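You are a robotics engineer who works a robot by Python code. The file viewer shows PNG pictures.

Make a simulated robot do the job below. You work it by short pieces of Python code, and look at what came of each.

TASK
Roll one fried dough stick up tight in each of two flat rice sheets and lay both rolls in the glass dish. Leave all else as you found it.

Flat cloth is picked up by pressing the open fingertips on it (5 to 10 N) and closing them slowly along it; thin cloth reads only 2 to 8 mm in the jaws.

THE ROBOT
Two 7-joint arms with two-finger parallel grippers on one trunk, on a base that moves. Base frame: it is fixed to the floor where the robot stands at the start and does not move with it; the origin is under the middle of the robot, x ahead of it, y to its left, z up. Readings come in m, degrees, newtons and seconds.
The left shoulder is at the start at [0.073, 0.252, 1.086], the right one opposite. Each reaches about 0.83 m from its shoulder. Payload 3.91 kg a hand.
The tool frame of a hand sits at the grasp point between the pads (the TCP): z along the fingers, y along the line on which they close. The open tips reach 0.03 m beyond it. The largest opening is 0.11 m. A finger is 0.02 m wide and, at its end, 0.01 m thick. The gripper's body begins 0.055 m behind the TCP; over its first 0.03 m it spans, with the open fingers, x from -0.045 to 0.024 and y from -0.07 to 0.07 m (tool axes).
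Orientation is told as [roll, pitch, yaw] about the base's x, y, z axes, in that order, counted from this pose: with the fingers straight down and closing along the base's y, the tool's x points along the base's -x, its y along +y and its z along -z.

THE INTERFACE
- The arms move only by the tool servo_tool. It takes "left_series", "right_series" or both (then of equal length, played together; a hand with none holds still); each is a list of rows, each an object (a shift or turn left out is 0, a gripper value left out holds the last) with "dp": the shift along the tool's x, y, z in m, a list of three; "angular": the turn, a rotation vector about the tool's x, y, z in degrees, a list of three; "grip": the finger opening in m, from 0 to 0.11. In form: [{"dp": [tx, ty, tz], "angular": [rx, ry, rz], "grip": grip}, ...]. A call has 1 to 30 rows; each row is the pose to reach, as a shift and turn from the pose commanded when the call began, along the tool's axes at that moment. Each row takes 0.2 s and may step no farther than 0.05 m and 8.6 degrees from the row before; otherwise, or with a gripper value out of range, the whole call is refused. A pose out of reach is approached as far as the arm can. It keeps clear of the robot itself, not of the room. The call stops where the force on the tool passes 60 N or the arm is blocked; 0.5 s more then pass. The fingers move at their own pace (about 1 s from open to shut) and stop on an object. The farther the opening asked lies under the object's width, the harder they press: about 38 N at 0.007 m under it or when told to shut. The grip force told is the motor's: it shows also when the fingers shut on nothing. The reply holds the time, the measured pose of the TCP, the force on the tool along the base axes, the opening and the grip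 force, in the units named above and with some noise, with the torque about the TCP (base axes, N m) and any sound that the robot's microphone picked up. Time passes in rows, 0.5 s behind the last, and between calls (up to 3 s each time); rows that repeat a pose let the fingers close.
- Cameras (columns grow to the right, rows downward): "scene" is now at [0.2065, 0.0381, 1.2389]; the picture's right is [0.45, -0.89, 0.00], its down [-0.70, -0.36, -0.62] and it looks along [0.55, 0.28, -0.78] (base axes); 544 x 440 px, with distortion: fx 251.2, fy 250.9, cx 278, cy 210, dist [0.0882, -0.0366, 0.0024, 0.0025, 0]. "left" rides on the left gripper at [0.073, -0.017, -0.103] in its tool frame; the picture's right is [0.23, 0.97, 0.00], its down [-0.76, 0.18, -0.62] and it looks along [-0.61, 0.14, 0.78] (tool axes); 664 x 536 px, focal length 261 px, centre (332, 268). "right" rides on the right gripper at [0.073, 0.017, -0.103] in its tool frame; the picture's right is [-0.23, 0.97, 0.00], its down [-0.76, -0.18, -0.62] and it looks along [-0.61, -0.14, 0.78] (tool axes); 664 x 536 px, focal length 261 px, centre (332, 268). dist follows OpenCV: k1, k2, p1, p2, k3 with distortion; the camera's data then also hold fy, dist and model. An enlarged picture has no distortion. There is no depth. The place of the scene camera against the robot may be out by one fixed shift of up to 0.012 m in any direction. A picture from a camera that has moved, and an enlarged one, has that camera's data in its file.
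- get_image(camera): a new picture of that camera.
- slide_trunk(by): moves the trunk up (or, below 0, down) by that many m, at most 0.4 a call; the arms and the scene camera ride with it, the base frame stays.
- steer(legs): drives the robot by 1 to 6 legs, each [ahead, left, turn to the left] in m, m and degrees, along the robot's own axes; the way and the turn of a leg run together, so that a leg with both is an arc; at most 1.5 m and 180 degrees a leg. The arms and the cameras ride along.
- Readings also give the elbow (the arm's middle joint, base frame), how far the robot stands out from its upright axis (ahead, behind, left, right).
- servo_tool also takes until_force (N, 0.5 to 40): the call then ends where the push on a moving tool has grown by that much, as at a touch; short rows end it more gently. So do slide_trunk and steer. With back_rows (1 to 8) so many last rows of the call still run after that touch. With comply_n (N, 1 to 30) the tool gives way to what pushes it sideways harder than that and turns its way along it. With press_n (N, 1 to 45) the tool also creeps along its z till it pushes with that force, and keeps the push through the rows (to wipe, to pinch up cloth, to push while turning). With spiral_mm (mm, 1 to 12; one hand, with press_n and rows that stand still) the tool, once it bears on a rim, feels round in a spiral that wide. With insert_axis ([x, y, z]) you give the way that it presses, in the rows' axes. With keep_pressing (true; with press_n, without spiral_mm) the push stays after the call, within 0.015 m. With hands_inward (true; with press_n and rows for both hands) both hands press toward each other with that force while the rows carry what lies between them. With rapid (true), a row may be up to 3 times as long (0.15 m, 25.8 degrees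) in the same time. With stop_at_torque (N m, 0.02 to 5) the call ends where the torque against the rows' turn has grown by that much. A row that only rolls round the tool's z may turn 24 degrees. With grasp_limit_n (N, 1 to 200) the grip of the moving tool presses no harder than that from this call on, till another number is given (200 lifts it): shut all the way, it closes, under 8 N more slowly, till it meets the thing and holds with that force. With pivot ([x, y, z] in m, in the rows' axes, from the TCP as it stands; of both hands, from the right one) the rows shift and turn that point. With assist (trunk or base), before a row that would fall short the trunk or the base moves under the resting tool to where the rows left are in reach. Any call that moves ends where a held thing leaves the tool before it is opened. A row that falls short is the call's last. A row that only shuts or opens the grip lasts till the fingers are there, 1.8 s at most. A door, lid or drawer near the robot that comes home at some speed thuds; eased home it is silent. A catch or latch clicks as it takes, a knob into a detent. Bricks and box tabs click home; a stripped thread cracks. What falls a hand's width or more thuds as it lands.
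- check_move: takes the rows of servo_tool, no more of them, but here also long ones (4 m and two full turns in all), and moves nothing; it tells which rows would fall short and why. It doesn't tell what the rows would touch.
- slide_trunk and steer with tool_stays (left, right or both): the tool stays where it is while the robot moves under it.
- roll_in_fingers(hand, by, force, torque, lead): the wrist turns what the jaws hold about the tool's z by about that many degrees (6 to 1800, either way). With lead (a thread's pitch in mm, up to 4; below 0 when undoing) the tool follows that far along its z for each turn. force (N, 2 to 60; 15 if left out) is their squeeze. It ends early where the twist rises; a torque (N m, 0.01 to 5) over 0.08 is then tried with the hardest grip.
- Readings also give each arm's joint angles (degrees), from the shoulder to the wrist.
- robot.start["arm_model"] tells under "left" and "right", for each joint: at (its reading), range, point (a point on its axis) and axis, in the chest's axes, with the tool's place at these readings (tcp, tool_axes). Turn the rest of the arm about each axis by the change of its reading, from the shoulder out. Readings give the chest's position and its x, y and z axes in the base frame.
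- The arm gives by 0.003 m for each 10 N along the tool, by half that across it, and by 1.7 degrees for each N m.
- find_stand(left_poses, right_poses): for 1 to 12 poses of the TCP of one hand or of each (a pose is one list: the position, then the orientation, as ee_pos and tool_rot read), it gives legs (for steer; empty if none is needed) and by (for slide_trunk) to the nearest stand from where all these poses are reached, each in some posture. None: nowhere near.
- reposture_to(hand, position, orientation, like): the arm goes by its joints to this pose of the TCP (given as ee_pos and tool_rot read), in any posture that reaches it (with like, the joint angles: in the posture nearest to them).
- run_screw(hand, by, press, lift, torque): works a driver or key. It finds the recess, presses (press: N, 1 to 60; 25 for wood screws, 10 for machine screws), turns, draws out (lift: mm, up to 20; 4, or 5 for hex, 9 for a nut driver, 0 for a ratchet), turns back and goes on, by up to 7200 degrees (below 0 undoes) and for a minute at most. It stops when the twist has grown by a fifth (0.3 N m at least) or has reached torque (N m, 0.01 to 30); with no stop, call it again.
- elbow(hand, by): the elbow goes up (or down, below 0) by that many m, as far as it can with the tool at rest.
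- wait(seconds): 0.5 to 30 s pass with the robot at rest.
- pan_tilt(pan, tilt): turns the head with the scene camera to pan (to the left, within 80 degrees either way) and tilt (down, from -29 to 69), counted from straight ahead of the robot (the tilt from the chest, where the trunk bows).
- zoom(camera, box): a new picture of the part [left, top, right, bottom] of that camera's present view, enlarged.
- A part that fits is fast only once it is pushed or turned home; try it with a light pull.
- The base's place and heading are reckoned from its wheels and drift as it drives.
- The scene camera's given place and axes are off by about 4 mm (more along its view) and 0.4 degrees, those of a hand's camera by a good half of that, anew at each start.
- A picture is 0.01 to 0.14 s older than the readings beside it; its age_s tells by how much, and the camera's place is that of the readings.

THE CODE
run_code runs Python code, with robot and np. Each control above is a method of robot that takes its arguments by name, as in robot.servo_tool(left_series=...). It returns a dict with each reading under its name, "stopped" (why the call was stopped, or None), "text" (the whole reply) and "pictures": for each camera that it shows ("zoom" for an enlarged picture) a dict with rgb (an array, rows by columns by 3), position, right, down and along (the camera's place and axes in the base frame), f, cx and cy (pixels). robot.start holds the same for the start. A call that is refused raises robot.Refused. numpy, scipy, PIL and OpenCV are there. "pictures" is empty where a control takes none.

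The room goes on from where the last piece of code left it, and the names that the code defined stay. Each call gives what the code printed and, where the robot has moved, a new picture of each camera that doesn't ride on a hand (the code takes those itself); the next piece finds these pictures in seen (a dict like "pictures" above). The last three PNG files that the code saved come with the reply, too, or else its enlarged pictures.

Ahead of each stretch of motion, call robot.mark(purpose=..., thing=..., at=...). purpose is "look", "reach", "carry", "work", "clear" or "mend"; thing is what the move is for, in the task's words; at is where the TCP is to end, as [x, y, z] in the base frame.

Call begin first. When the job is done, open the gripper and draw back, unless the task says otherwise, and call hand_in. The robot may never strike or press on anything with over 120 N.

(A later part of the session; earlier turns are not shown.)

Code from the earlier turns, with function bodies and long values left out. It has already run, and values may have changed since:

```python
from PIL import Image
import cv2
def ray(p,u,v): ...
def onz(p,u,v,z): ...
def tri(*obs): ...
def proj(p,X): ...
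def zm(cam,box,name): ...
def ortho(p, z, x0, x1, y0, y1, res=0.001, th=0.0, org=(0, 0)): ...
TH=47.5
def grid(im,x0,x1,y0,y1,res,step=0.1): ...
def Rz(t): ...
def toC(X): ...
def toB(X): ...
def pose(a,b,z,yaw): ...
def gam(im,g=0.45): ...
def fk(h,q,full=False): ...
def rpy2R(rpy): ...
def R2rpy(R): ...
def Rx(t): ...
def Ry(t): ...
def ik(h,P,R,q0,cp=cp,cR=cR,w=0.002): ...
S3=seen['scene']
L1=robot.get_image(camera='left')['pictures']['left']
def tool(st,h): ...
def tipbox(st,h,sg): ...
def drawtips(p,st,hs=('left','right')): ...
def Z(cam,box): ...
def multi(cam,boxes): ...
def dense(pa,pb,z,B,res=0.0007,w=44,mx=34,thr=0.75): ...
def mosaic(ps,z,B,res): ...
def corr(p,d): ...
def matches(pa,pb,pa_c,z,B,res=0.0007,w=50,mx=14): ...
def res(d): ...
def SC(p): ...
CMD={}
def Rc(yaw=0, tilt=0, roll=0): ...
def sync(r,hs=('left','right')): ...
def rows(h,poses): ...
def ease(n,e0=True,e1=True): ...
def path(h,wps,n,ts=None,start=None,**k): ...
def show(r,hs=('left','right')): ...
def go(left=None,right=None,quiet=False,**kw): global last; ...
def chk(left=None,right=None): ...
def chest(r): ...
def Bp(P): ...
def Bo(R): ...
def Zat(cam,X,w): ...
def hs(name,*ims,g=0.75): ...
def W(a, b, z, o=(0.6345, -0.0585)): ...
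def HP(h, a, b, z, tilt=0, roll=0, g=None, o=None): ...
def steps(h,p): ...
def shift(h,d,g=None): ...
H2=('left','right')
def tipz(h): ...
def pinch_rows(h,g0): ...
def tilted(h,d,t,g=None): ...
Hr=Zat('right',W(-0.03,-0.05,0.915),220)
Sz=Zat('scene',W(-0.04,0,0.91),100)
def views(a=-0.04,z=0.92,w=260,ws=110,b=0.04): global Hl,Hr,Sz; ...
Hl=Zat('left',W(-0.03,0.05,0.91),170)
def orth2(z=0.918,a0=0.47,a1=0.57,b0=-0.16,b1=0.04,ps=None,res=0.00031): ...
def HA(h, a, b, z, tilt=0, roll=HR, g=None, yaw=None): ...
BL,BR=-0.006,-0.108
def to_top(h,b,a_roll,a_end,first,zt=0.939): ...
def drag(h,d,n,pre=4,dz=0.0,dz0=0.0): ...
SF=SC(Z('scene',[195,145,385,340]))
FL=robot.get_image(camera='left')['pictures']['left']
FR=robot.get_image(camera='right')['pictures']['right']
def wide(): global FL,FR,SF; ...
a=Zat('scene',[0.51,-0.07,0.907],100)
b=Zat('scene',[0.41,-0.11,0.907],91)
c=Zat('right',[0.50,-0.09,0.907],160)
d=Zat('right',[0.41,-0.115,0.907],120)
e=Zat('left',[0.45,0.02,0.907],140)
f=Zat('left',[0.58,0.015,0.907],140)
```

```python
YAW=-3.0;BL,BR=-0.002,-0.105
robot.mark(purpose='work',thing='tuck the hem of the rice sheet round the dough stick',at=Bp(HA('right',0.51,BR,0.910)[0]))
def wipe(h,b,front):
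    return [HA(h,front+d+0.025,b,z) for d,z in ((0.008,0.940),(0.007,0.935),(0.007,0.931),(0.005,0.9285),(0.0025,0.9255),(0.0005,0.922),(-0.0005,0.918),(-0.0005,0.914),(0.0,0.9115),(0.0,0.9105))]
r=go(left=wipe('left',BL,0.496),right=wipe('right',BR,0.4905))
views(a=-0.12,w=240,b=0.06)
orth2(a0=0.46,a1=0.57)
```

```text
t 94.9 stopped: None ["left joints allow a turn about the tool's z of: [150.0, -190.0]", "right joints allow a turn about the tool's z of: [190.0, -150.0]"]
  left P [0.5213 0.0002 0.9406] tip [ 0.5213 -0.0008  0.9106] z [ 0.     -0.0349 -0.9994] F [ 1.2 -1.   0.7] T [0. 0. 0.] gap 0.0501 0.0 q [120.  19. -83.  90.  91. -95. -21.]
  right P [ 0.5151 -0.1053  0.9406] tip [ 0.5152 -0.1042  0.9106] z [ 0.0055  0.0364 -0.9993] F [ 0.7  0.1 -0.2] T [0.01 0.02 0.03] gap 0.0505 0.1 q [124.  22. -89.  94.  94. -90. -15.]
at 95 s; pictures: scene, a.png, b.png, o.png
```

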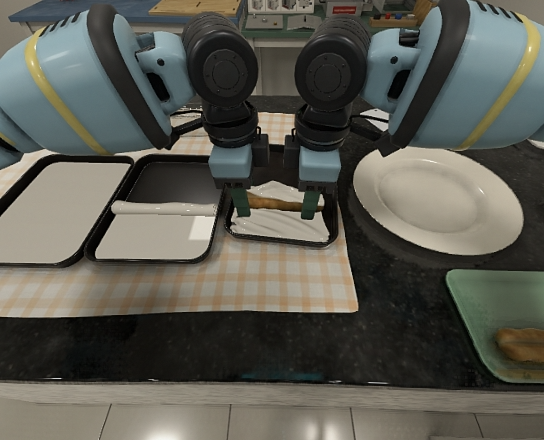

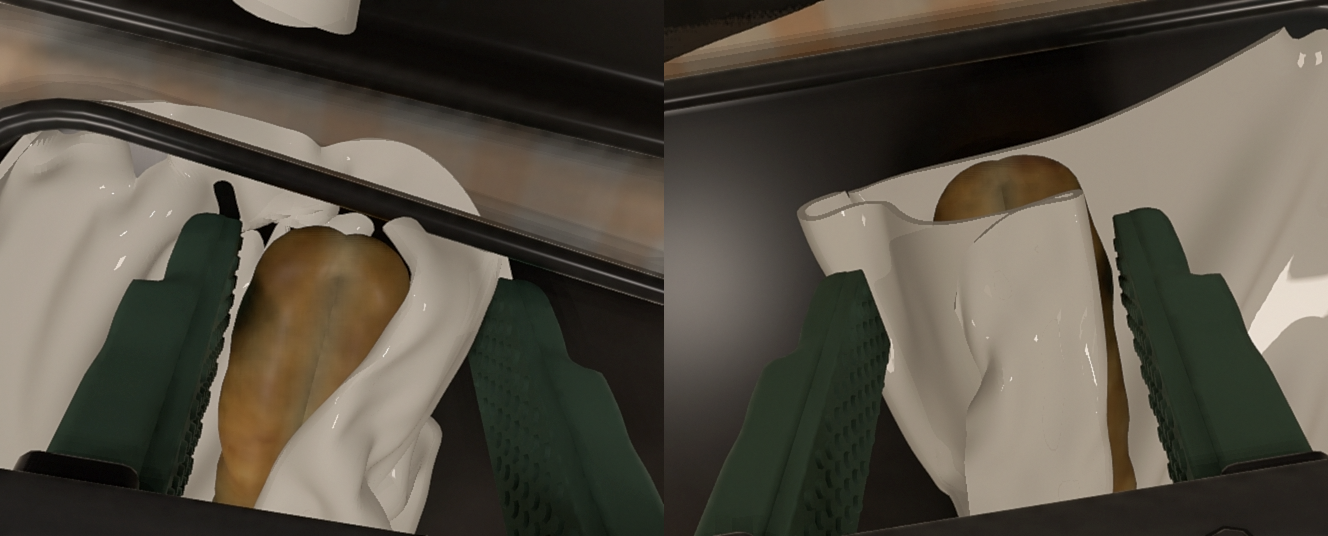

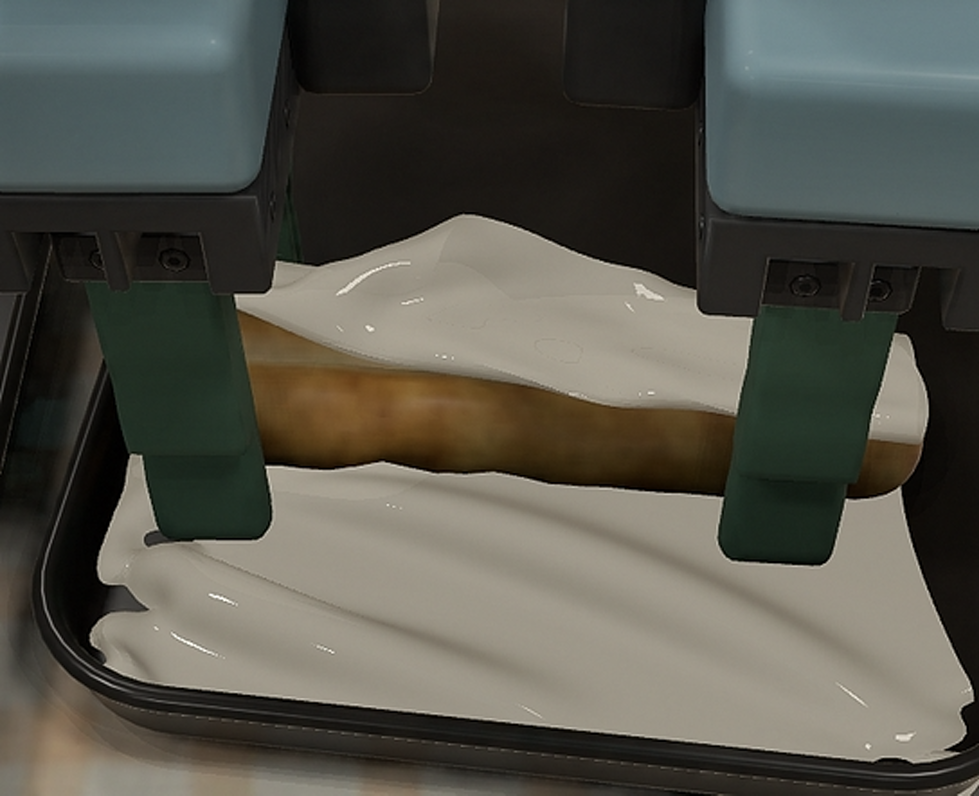

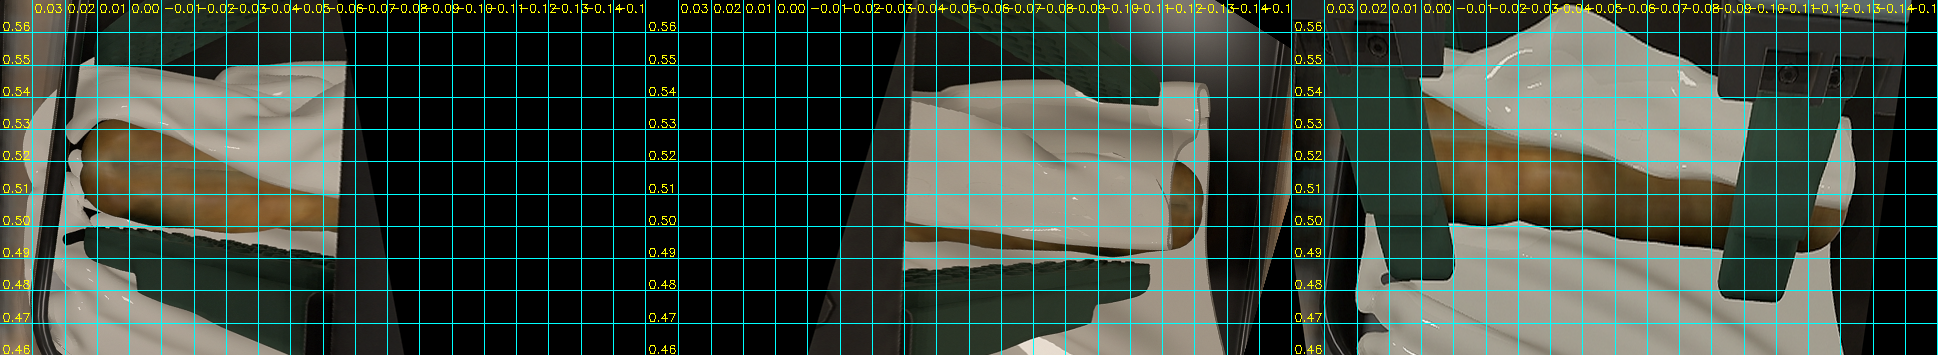

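```python
wide()
print(last['text'])
hs('b.png',Zat('left',[0.50,0.02,0.907],200),Zat('right',[0.45,-0.12,0.907],200),Zat('scene',[0.46,-0.06,0.907],150),g=0.6)
```

```text
time: 94.9
left_ee_pos: [0.352, 0.3845, 0.9406]
left_tool_rot: [0.1, -2.0, -45.3]
left_wrist_force: [1.5, 0.2, 0.7]
left_ft_torque: [0.0, 0.0, 0.0]
left_finger_gap: 0.0501
left_grip_force: 0.0
left_joint angles: [120.3, 18.9, -83.2, 90.4, 90.7, -94.9, -21.2]
left_elbow: [0.0534, 0.4874, 1.0966]
right_ee_pos: [0.4256, 0.3086, 0.9406]
right_tool_rot: [-0.2, -2.1, 134.3]
right_wrist_force: [0.4, 0.6, -0.2]
right_ft_torque: [-0.01, 0.02, 0.03]
right_finger_gap: 0.0505
right_grip_force: 0.1
right_joint angles: [124.5, 22.3, -88.7, 94.1, 94.3, -90.4, -14.8]
right_elbow: [0.5566, 0.0222, 1.1147]
left joints allow a turn about the tool's z of: [150.0, -190.0]
right joints allow a turn about the tool's z of: [190.0, -150.0]
trunk travel left (down, up): [-0.353, 0.161]
robot x, y, heading: [0.0333, -0.03, 47.2]
stands out: [0.579, 0.305, 0.397, 0.412]
chest position: [0.0708, 0.0101, 1.1021]
chest axes: [[0.5837, 0.6354, -0.5055], [-0.7364, 0.6765, 0.0], [0.3419, 0.3722, 0.8629]]
head pan, tilt: [0.1, 50.1]
at 95 s; pictures: o.png, a.png, b.png
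```

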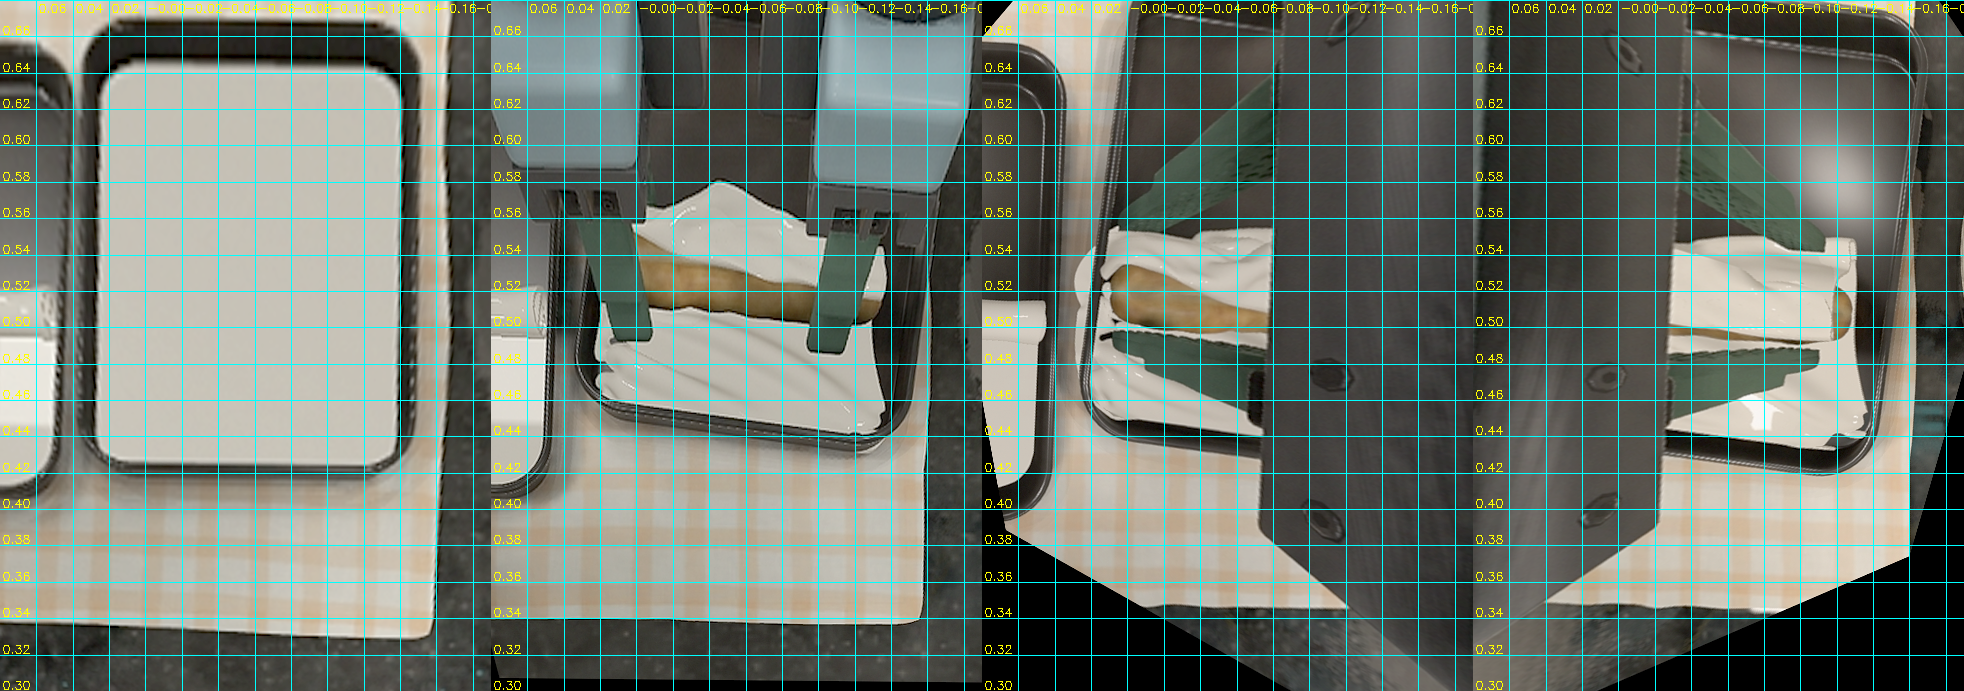

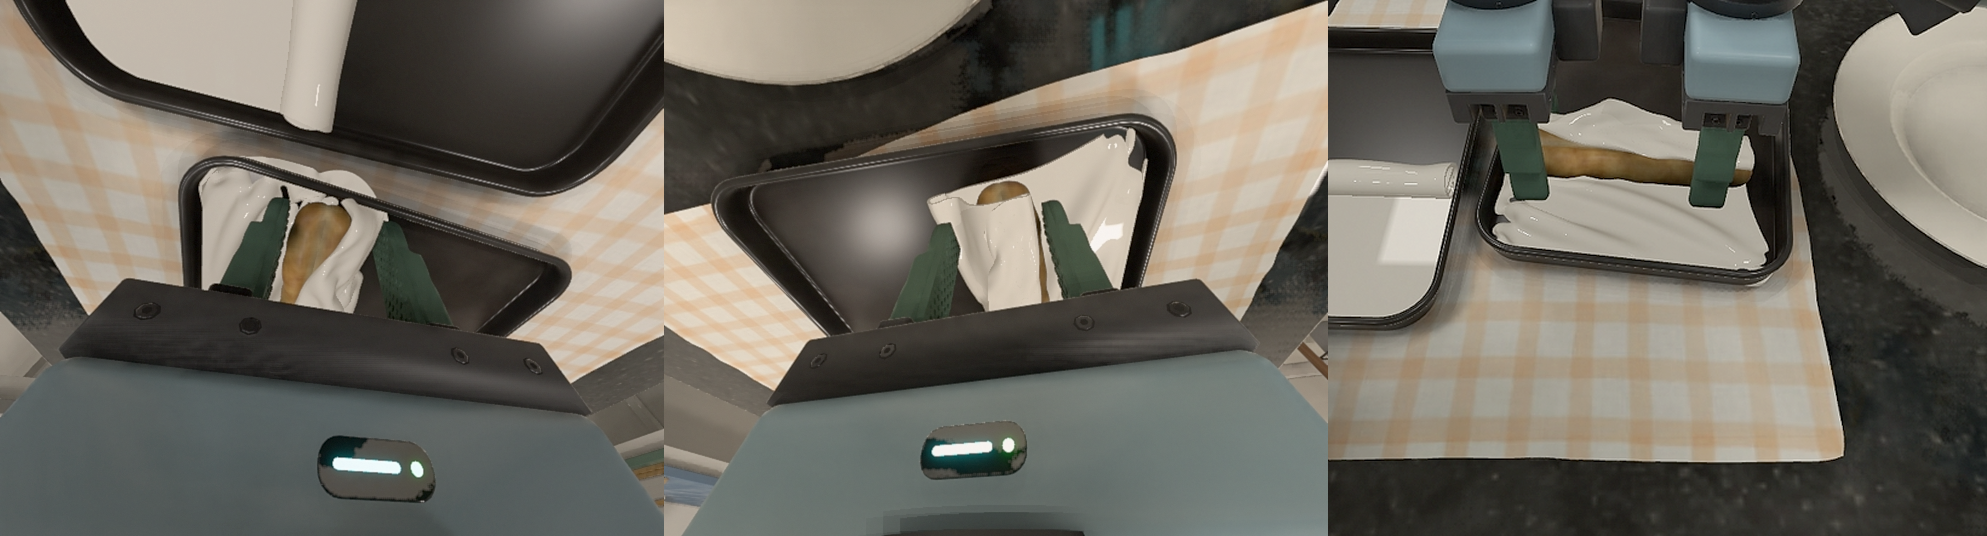

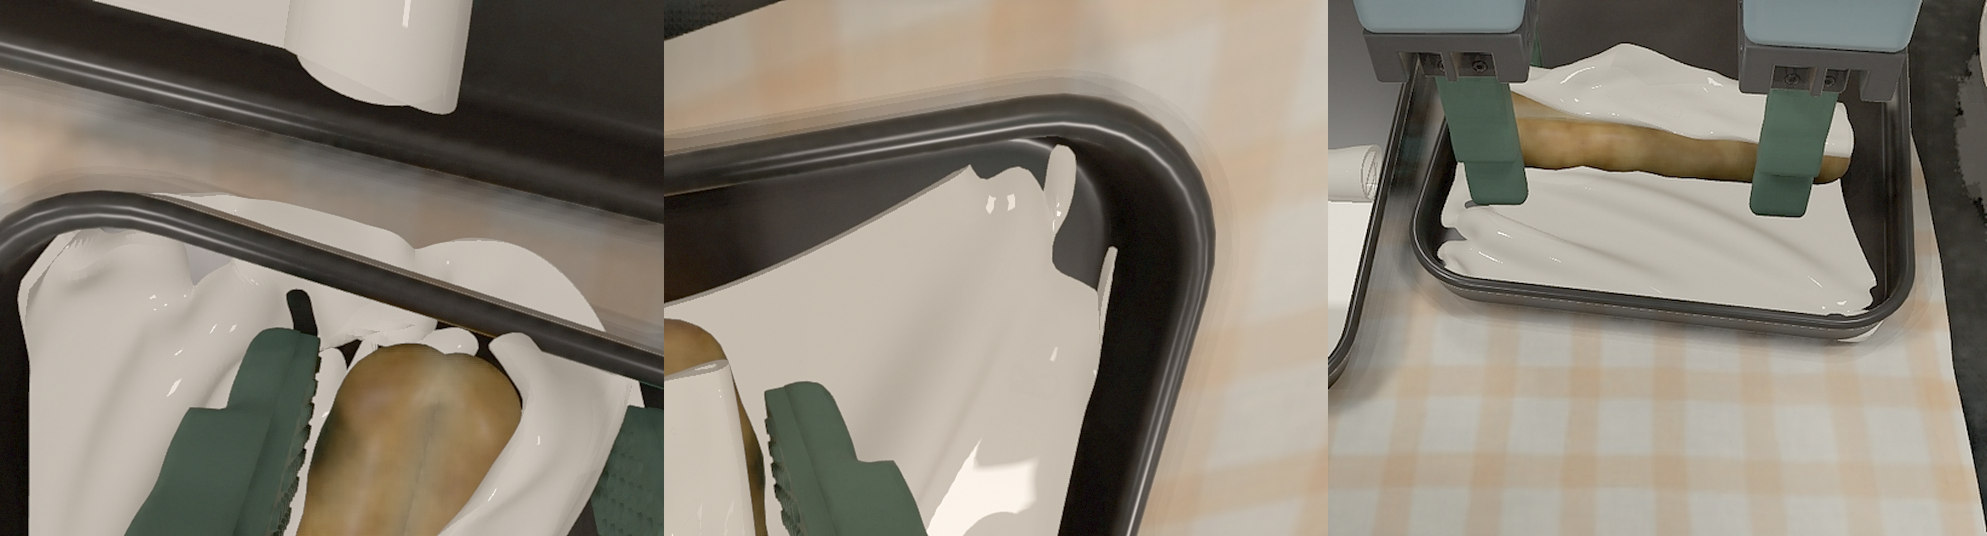

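```python
S5=robot.get_image(camera='scene')['pictures']['scene']
r=robot.wait(seconds=1.0);show(r)
S6=robot.get_image(camera='scene')['pictures']['scene']
d=np.dstack([cv2.cvtColor(S5['rgb'],7),cv2.cvtColor(S6['rgb'],7),cv2.cvtColor(S6['rgb'],7)])[130:340,180:400]
B=(0.25,0.92,-0.2,0.95)
Image.fromarray(np.vstack([grid(gam(ortho(p,0.907,*B,0.001,TH),0.7),*B,0.001,0.05) for p in (L1,SC(S3))])).save('o.png')
Image.fromarray(cv2.resize(d,None,fx=4,fy=4)).save('a.png')
```

```text
t 96.2 stopped: None []
  left P [0.5211 0.0001 0.9409] tip [ 0.5211 -0.0009  0.9109] z [-0.0017 -0.0349 -0.9994] F [-0.4 -0.3  0. ] T [-0.02 -0.01 -0.02] gap 0.0507 0.1 q [120.  19. -83.  90.  91. -95. -21.]
  right P [ 0.5148 -0.1052  0.9407] tip [ 0.515  -0.1041  0.9107] z [ 0.0055  0.0364 -0.9993] F [ 0.1 -0.7  0.4] T [-0.02 -0.02  0.  ] gap 0.0505 0.0 q [124.  22. -89.  94.  94. -90. -15.]
at 96 s; pictures: scene, o.png, a.png
```

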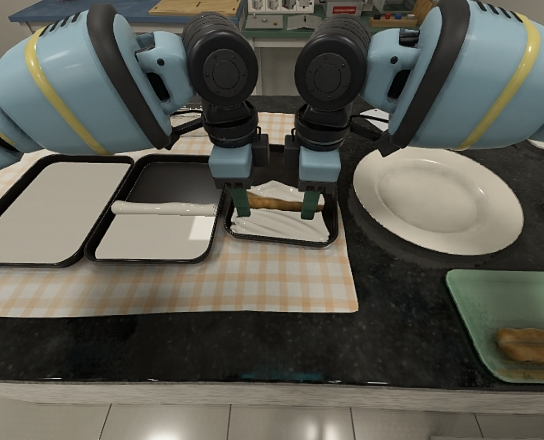

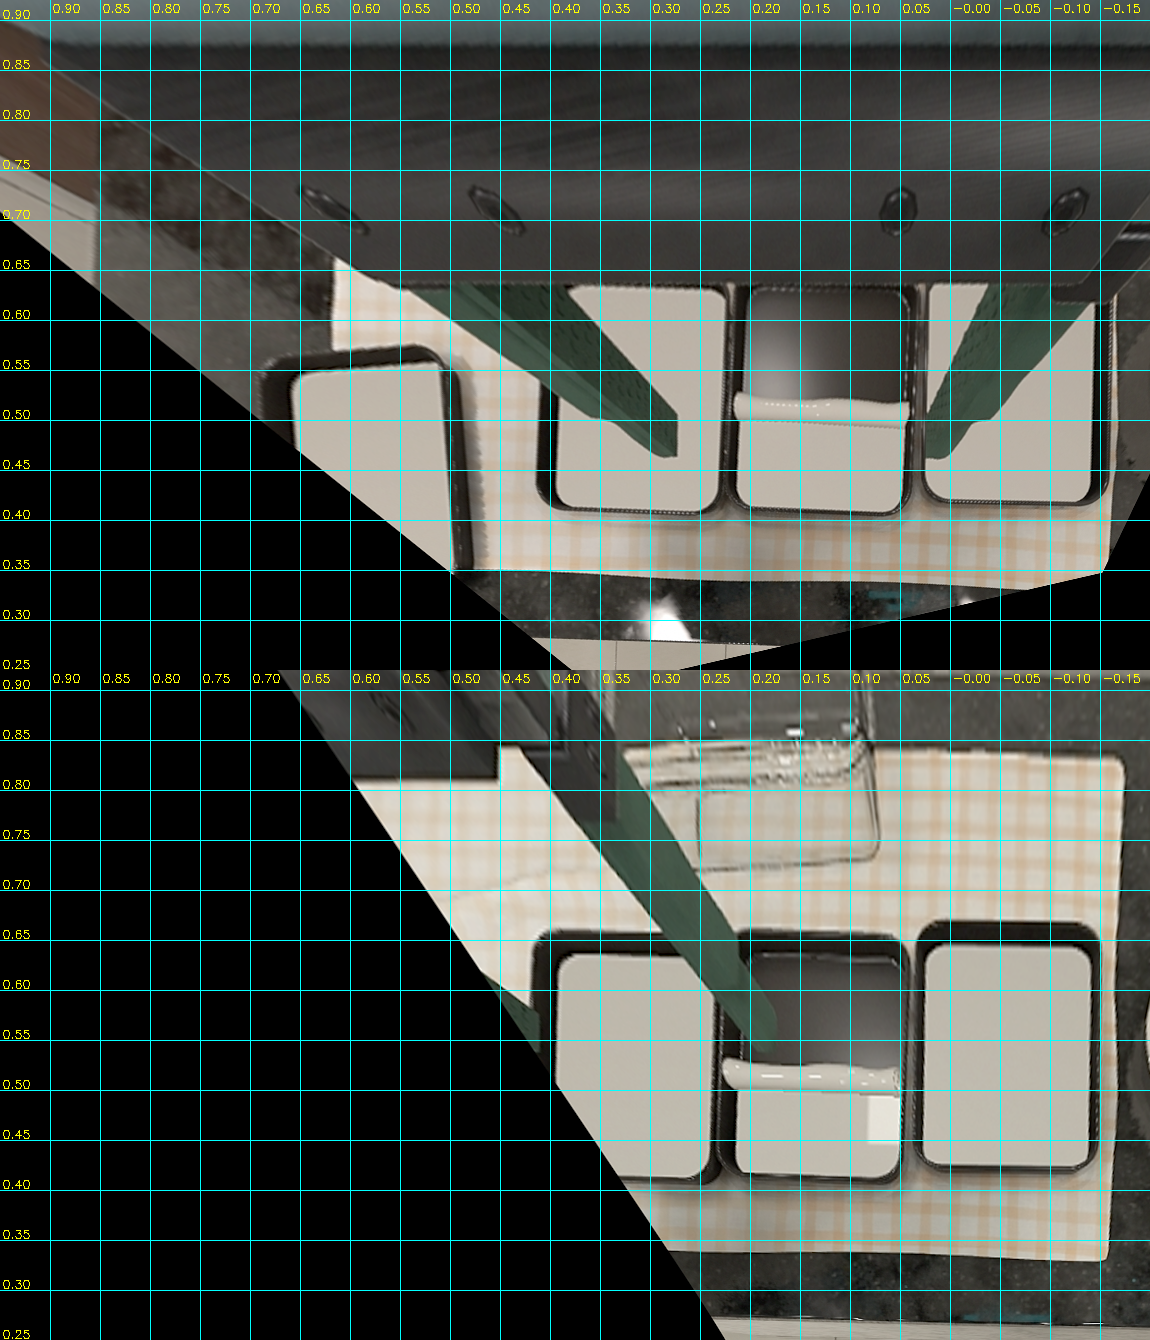

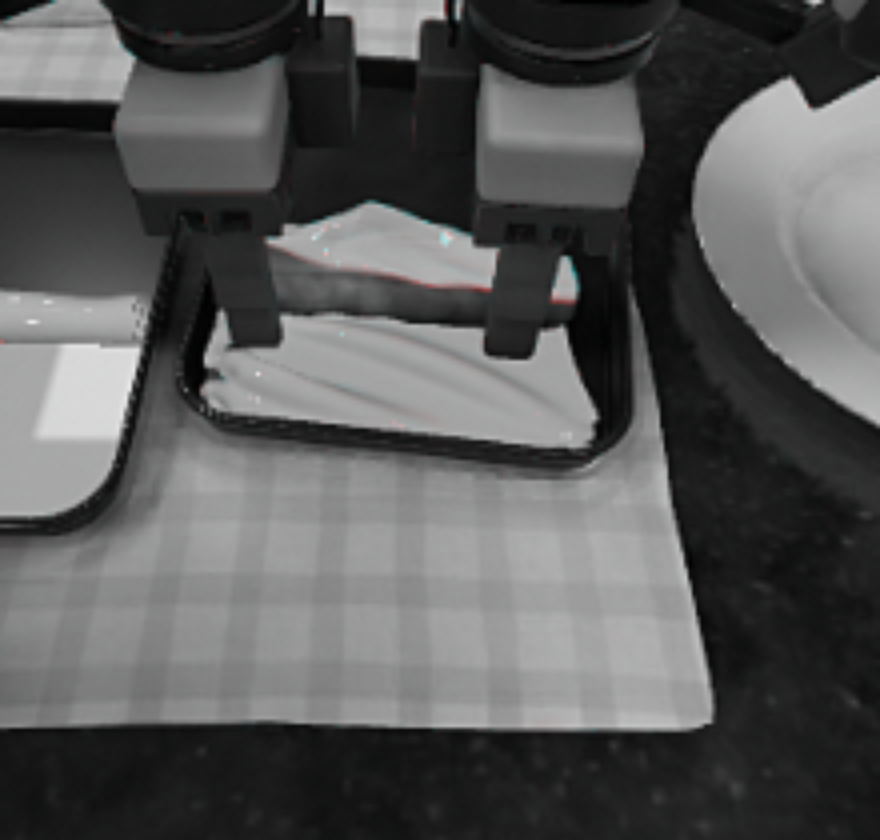

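```python
robot.mark(purpose='mend',thing='hold the tray while the rice sheet is freed',at=Bp(HA('right',0.585,-0.092,0.905,roll=8)[0]))
p=path('right',[HA('right',0.514,BR,0.942,g=0.052),HA('right',0.535,-0.102,0.953,roll=4,g=0.045),HA('right',0.582,-0.093,0.945,roll=8,g=0.014),HA('right',0.585,-0.092,0.913,roll=8,g=0.012)],14)
r=go(right=p)
r=go(right=[shift('right',[0,0,z]) for z in (-0.003,-0.006,-0.007,-0.007,-0.007,-0.007,-0.007)],press_n=5,keep_pressing=True)
wide()
hs('b.png',Zat('left',[0.51,0.01,0.912],220),Zat('scene',[0.50,-0.06,0.907],130),g=0.8)
```

```text
t 99.5 stopped: None ["right joints allow a turn about the tool's z of: [200.0, -140.0]"]
  right P [ 0.5854 -0.0951  0.9434] tip [ 0.5856 -0.091   0.9137] z [ 0.0094  0.1371 -0.9905] F [-0.5 -0.   0.2] T [-0.03 -0.01 -0.05] gap 0.0123 0.0 q [123.  17. -87.  76.  95. -88. -28.]
t 101.0 stopped: None ["right joints allow a turn about the tool's z of: [200.0, -140.0]"]
  right P [ 0.5844 -0.0941  0.9345] tip [ 0.5846 -0.09    0.9048] z [ 0.0076  0.1355 -0.9907] F [0.8 0.2 3.7] T [-0.03  0.02  0.01] gap 0.0123 0.0 q [122.  17. -87.  76.  94. -87. -28.]
at 101 s; pictures: scene, o.png, a.png, b.png
```

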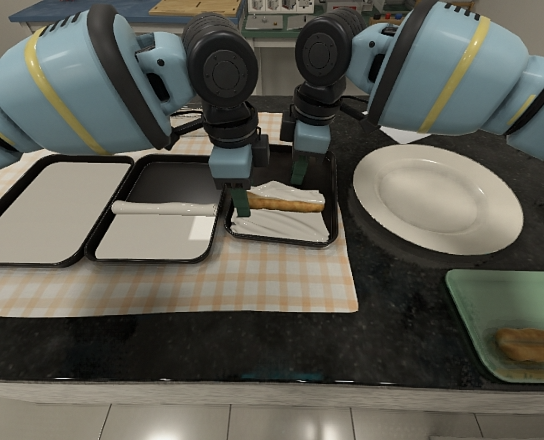

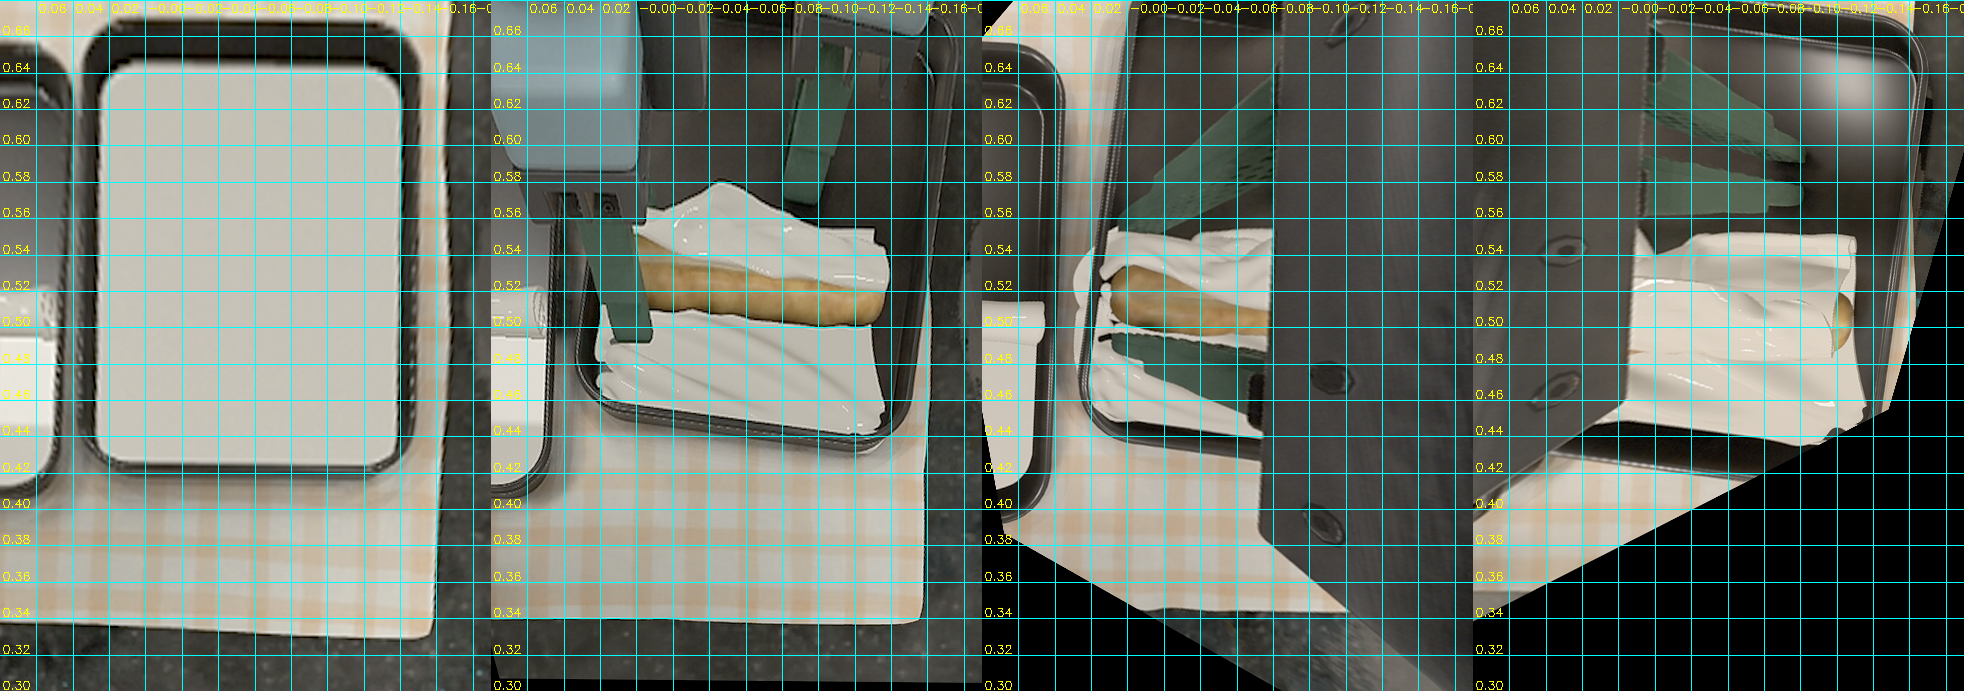

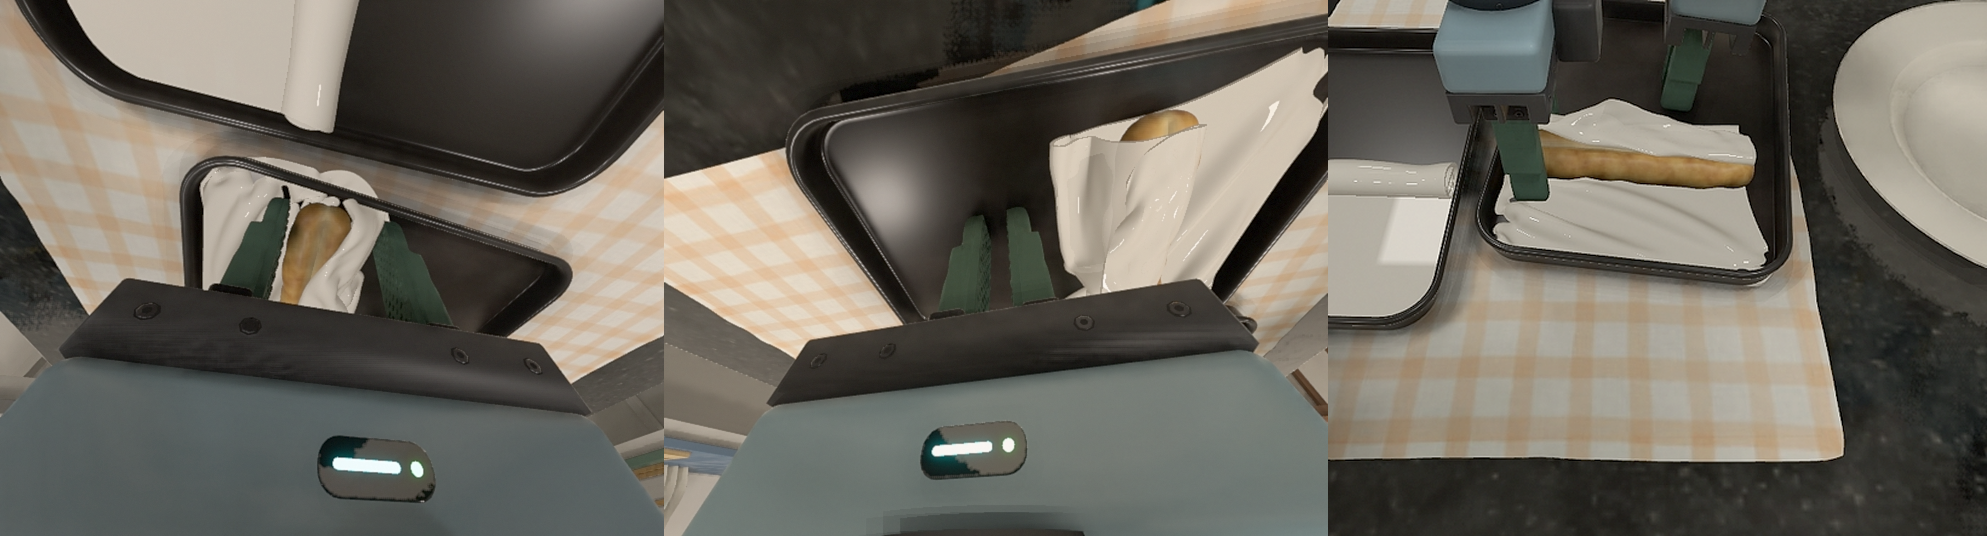

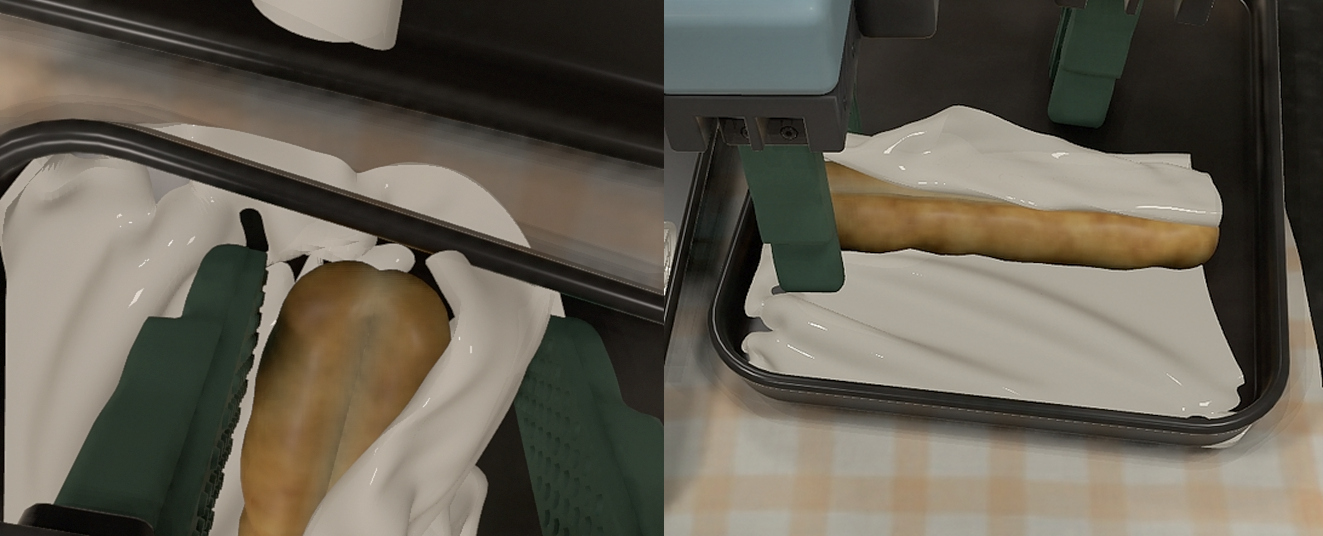

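```python
robot.mark(purpose='mend',thing='free the rice sheet from under the tray',at=Bp(HA('left',0.521,BL,0.94,yaw=-7)[0]))
r=go(left=[HA('left',0.521,BL-0.002,0.9115,yaw=-5),HA('left',0.521,BL-0.003,0.9115,yaw=-7),HA('left',0.521,BL-0.003,0.9115,yaw=-7,g=0.0)],grasp_limit_n=8)
r=go(left=path('left',[shift('left',[0,0.003,0.028])],8),until_force=4)
show(r,['right'])
def v3(X=(0.51,0.01,0.92),Y=(0.50,-0.06,0.915),XR=(0.50,-0.08,0.915),w=300,ws=150):
    global Hl,Hr,Sz
    Hl=Zat('left',X,w);Hr=Zat('right',XR,w+60);Sz=Zat('scene',Y,ws)
    hs('a.png',Hl,Hr,g=0.8);Image.fromarray(gam(cv2.resize(Sz['rgb'],None,fx=1.8,fy=1.8,interpolation=cv2.INTER_CUBIC),0.8)).save('b.png')
v3()
```

```text
t 107.2 stopped: None ["left joints allow a turn about the tool's z of: [140.0, -200.0]"]
  left P [ 0.5218 -0.0033  0.9417] tip [ 0.5218 -0.0044  0.9117] z [-0.0025 -0.0349 -0.9994] F [-0.1  0.2  1.4] T [ 0.02 -0.02 -0.01] gap 0.0374 6.1 q [120.  18. -83.  90.  91. -95. -25.]
t 109.4 stopped: None ["left joints allow a turn about the tool's z of: [140.0, -180.0]"]
  left P [0.5216 0.0002 0.9686] tip [ 0.5215 -0.0009  0.9386] z [-0.0043 -0.0346 -0.9994] F [-0.5 -1.  -2.2] T [0.02 0.05 0.01] gap 0.0376 6.9 q [122.  18. -81.  89.  93. -98. -25.]
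t 109.4 stopped: None ["left joints allow a turn about the tool's z of: [140.0, -180.0]"]
  right P [ 0.5847 -0.094   0.935 ] tip [ 0.5849 -0.0898  0.9053] z [ 0.0078  0.139  -0.9903] F [ 0.2 -0.5  4.6] T [ 0.01  0.04 -0.02] gap 0.0123 0.1 q [122.  17. -87.  76.  94. -87. -28.]
at 112 s; pictures: scene, a.png, b.png
```

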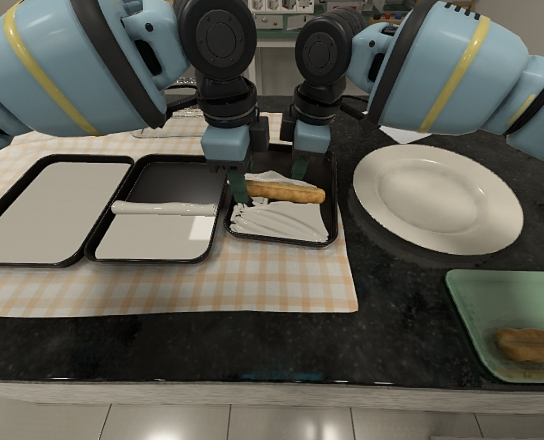

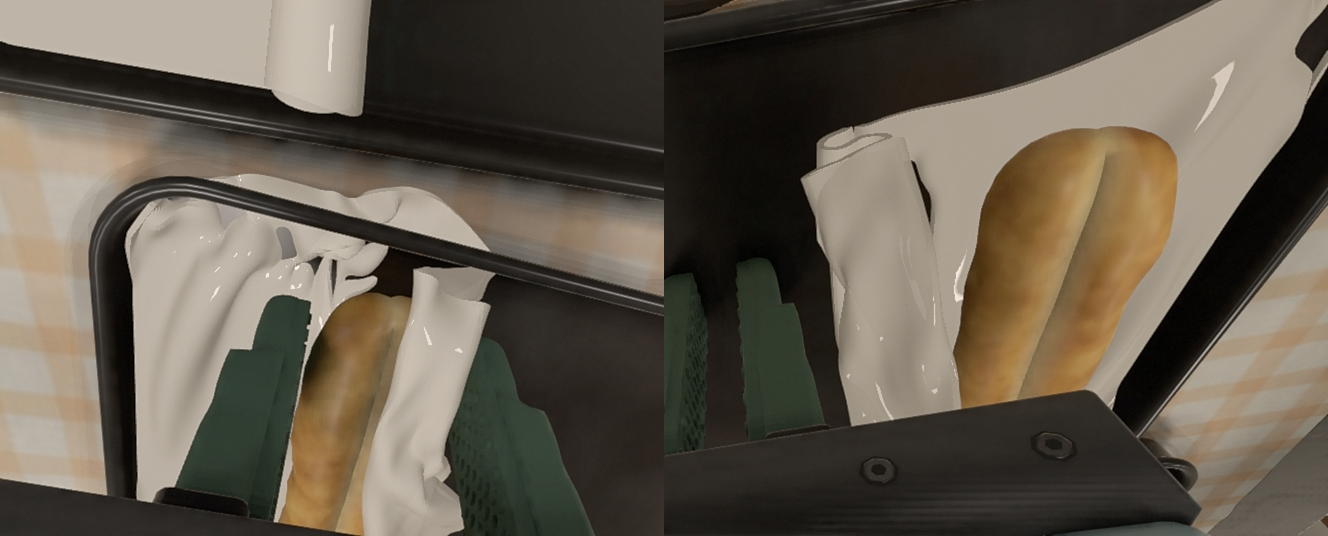

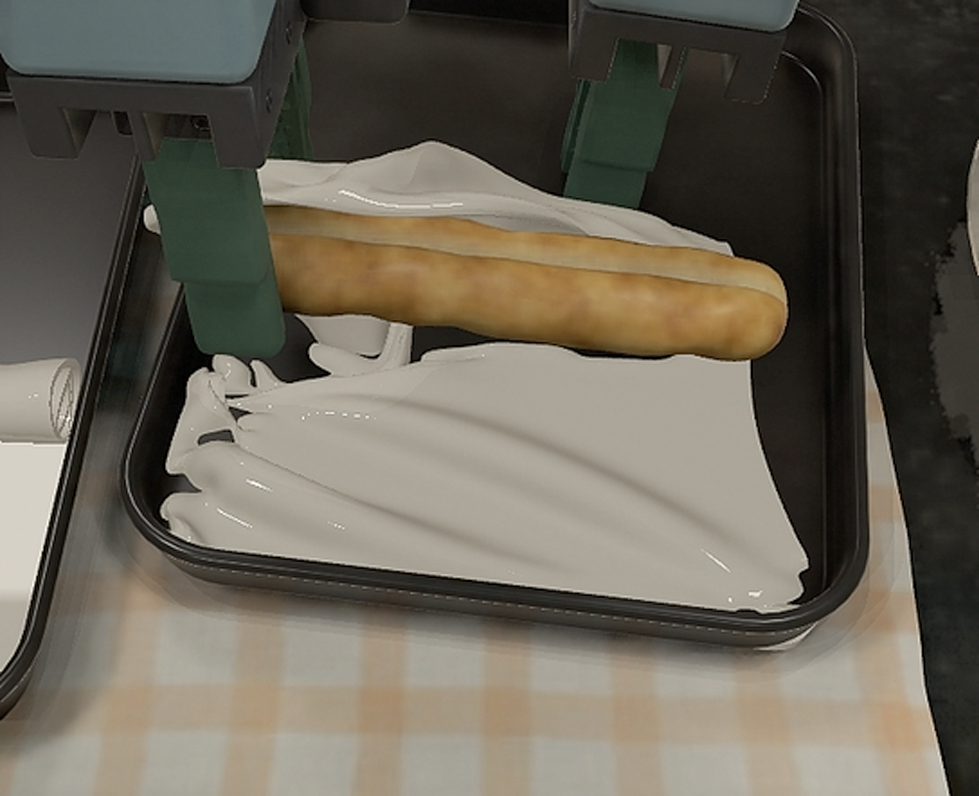

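```python
r=go(right=[shift('right',[0,0,0])]*5,press_n=11,keep_pressing=True,quiet=True)
r=go(left=path('left',[shift('left',[0,0.0,0.028])],8),until_force=4)
show(r,['right'])
v3(X=(0.51,0.01,0.93),Y=(0.50,-0.06,0.925),ws=160)
```

```text
t 119.4 stopped: None ["left joints allow a turn about the tool's z of: [140.0, -180.0]"]
  left P [0.5221 0.0001 0.9985] tip [ 0.5219 -0.0009  0.9685] z [-0.0044 -0.0346 -0.9994] F [-1.  -0.9 -3.2] T [ 0.02  0.07 -0.02] gap 0.0377 6.4 q [ 125.   18.  -80.   88.   95. -100.  -26.]
t 119.4 stopped: None ["left joints allow a turn about the tool's z of: [140.0, -180.0]"]
  right P [ 0.5848 -0.0942  0.9345] tip [ 0.585  -0.09    0.9048] z [ 0.0095  0.1389 -0.9903] F [ 1.  -1.2  9.4] T [-0.07  0.1   0.02] gap 0.0123 0.2 q [122.  17. -87.  76.  94. -87. -28.]
at 122 s; pictures: scene, a.png, b.png
```

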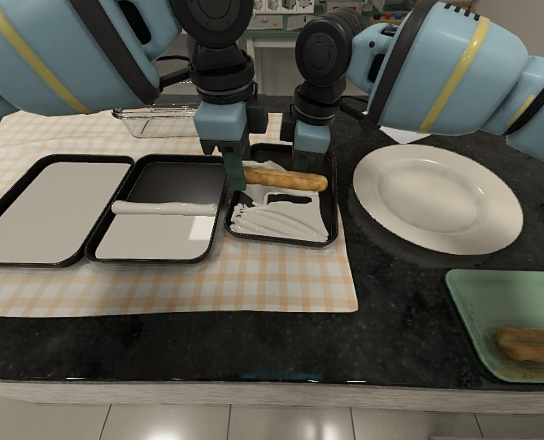

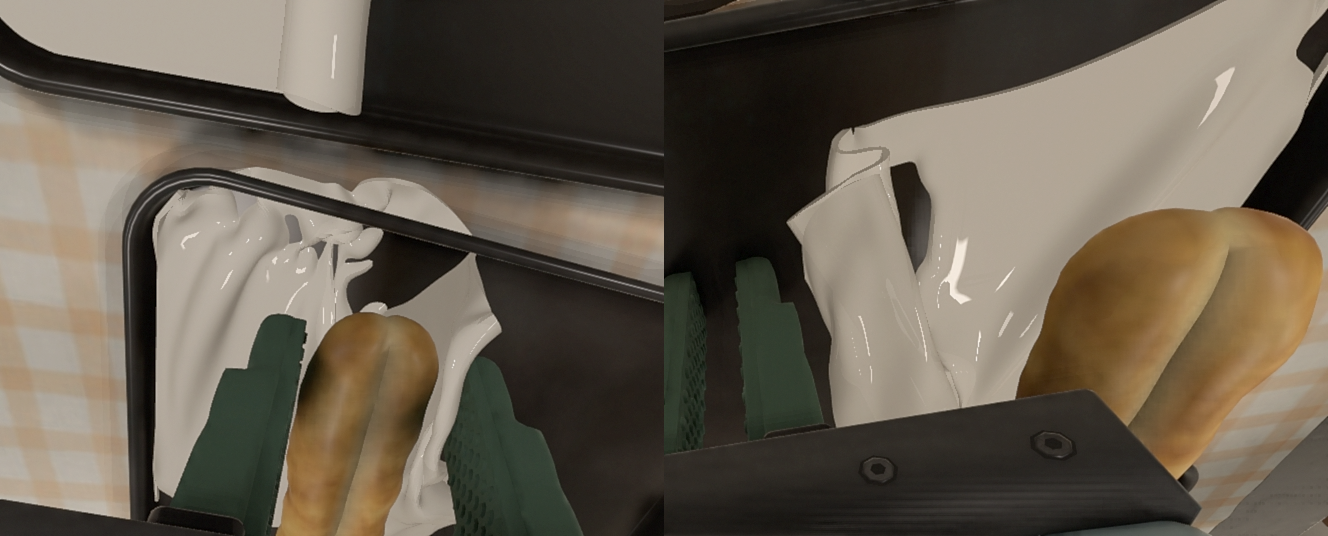

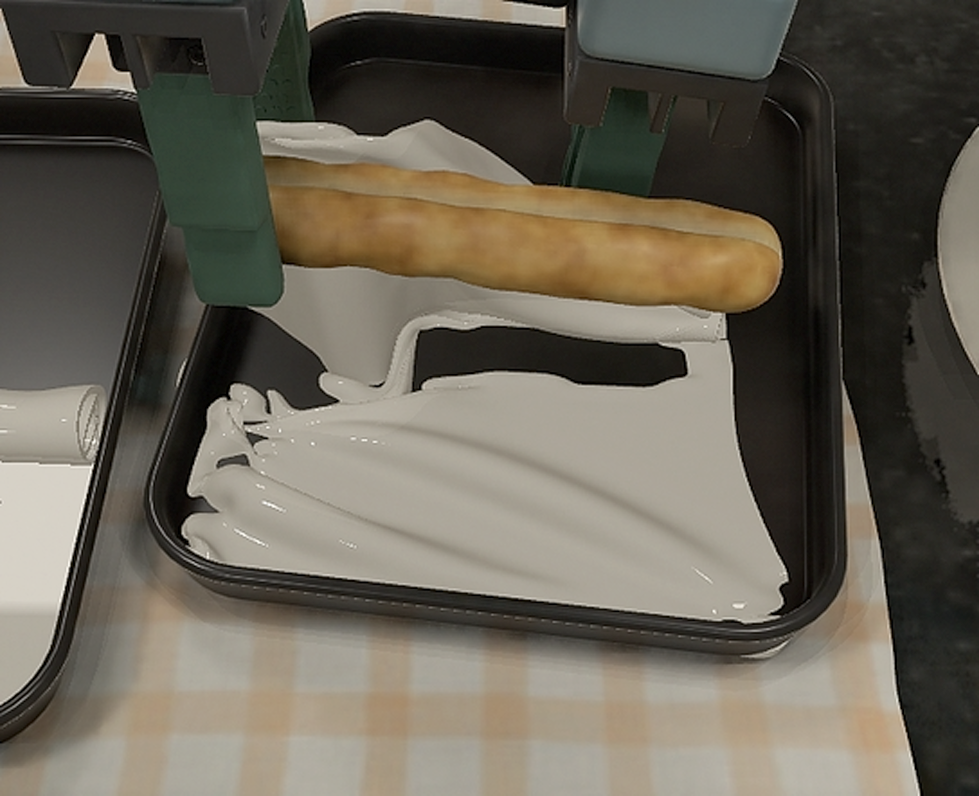

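```python
robot.mark(purpose='mend',thing='ease the pull on the caught rice sheet',at=Bp(shift('left',[0.002,-0.002,-0.036])[0]))
r=go(left=path('left',[shift('left',[0.002,-0.002,-0.036])],8))
show(r,['right'])
robot.mark(purpose='look',thing='other flat rice sheets',at=Bp(CMD['left'][0]))
r=robot.pan_tilt(pan=48,tilt=45)
S7=robot.get_image(camera='scene')['pictures']['scene']
```

```text
t 124.7 stopped: None ["left joints allow a turn about the tool's z of: [140.0, -180.0]"]
  left P [ 0.5227 -0.0021  0.9629] tip [ 0.5227 -0.0031  0.9329] z [-0.0023 -0.0331 -0.9994] F [ 0.3  0.8 -1.3] T [-0.01  0.02  0.02] gap 0.0375 6.8 q [123.  18. -82.  89.  93. -97. -26.]
t 124.7 stopped: None ["left joints allow a turn about the tool's z of: [140.0, -180.0]"]
  right P [ 0.5848 -0.0942  0.9342] tip [ 0.585  -0.0901  0.9045] z [ 0.0096  0.1354 -0.9907] F [-0.6 -3.2 11.3] T [-0.14  0.12  0.  ] gap 0.0123 0.2 q [122.  17. -87.  76.  94. -87. -28.]
at 127 s; pictures: scene
```

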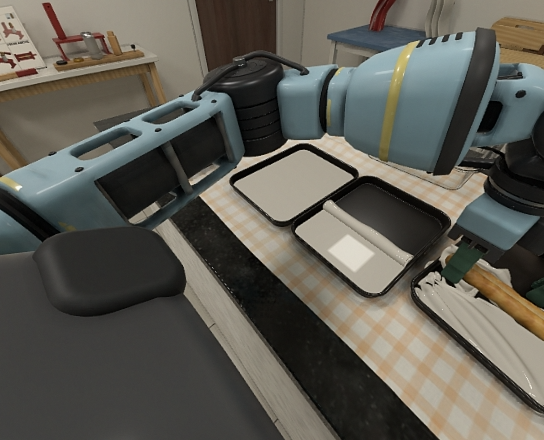

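```python
Image.fromarray(gam(cv2.resize(L1['rgb'][150:350,440:664],None,fx=4,fy=4,interpolation=cv2.INTER_CUBIC),0.7)).save('c.png')
r=robot.pan_tilt(pan=0,tilt=50)
robot.mark(purpose='mend',thing='take the fried dough stick off the caught sheet',at=Bp(HA('right',0.508,-0.103,0.934,yaw=-7,roll=2)[0]))
P,R,g=CMD['right'];CMD['right']=(P+np.array([0,0,-0.004]),R,g)
p=path('right',[HA('right',0.585,-0.092,0.93,roll=8,g=0.014),HA('right',0.565,-0.10,0.963,roll=5,g=0.035,yaw=-5),HA('right',0.512,-0.106,0.964,roll=3,g=0.052,yaw=-7)],11)
r=go(right=p)
v3(X=(0.51,0.01,0.93),Y=(0.50,-0.06,0.925),XR=(0.51,-0.10,0.93),ws=160,w=240)
orth2(z=0.938,a0=0.46,a1=0.57)
```

```text
t 135.4 stopped: None ["right joints allow a turn about the tool's z of: [130.0, -160.0]"]
  right P [ 0.5107 -0.1078  0.9929] tip [ 0.511  -0.1062  0.9629] z [ 0.0102  0.0532 -0.9985] F [-0.1 -0.6  0. ] T [0.02 0.03 0.02] gap 0.0516 0.0 q [129.  23. -85.  94.  99. -95. -10.]
at 138 s; pictures: scene, a.png, b.png, o.png
```

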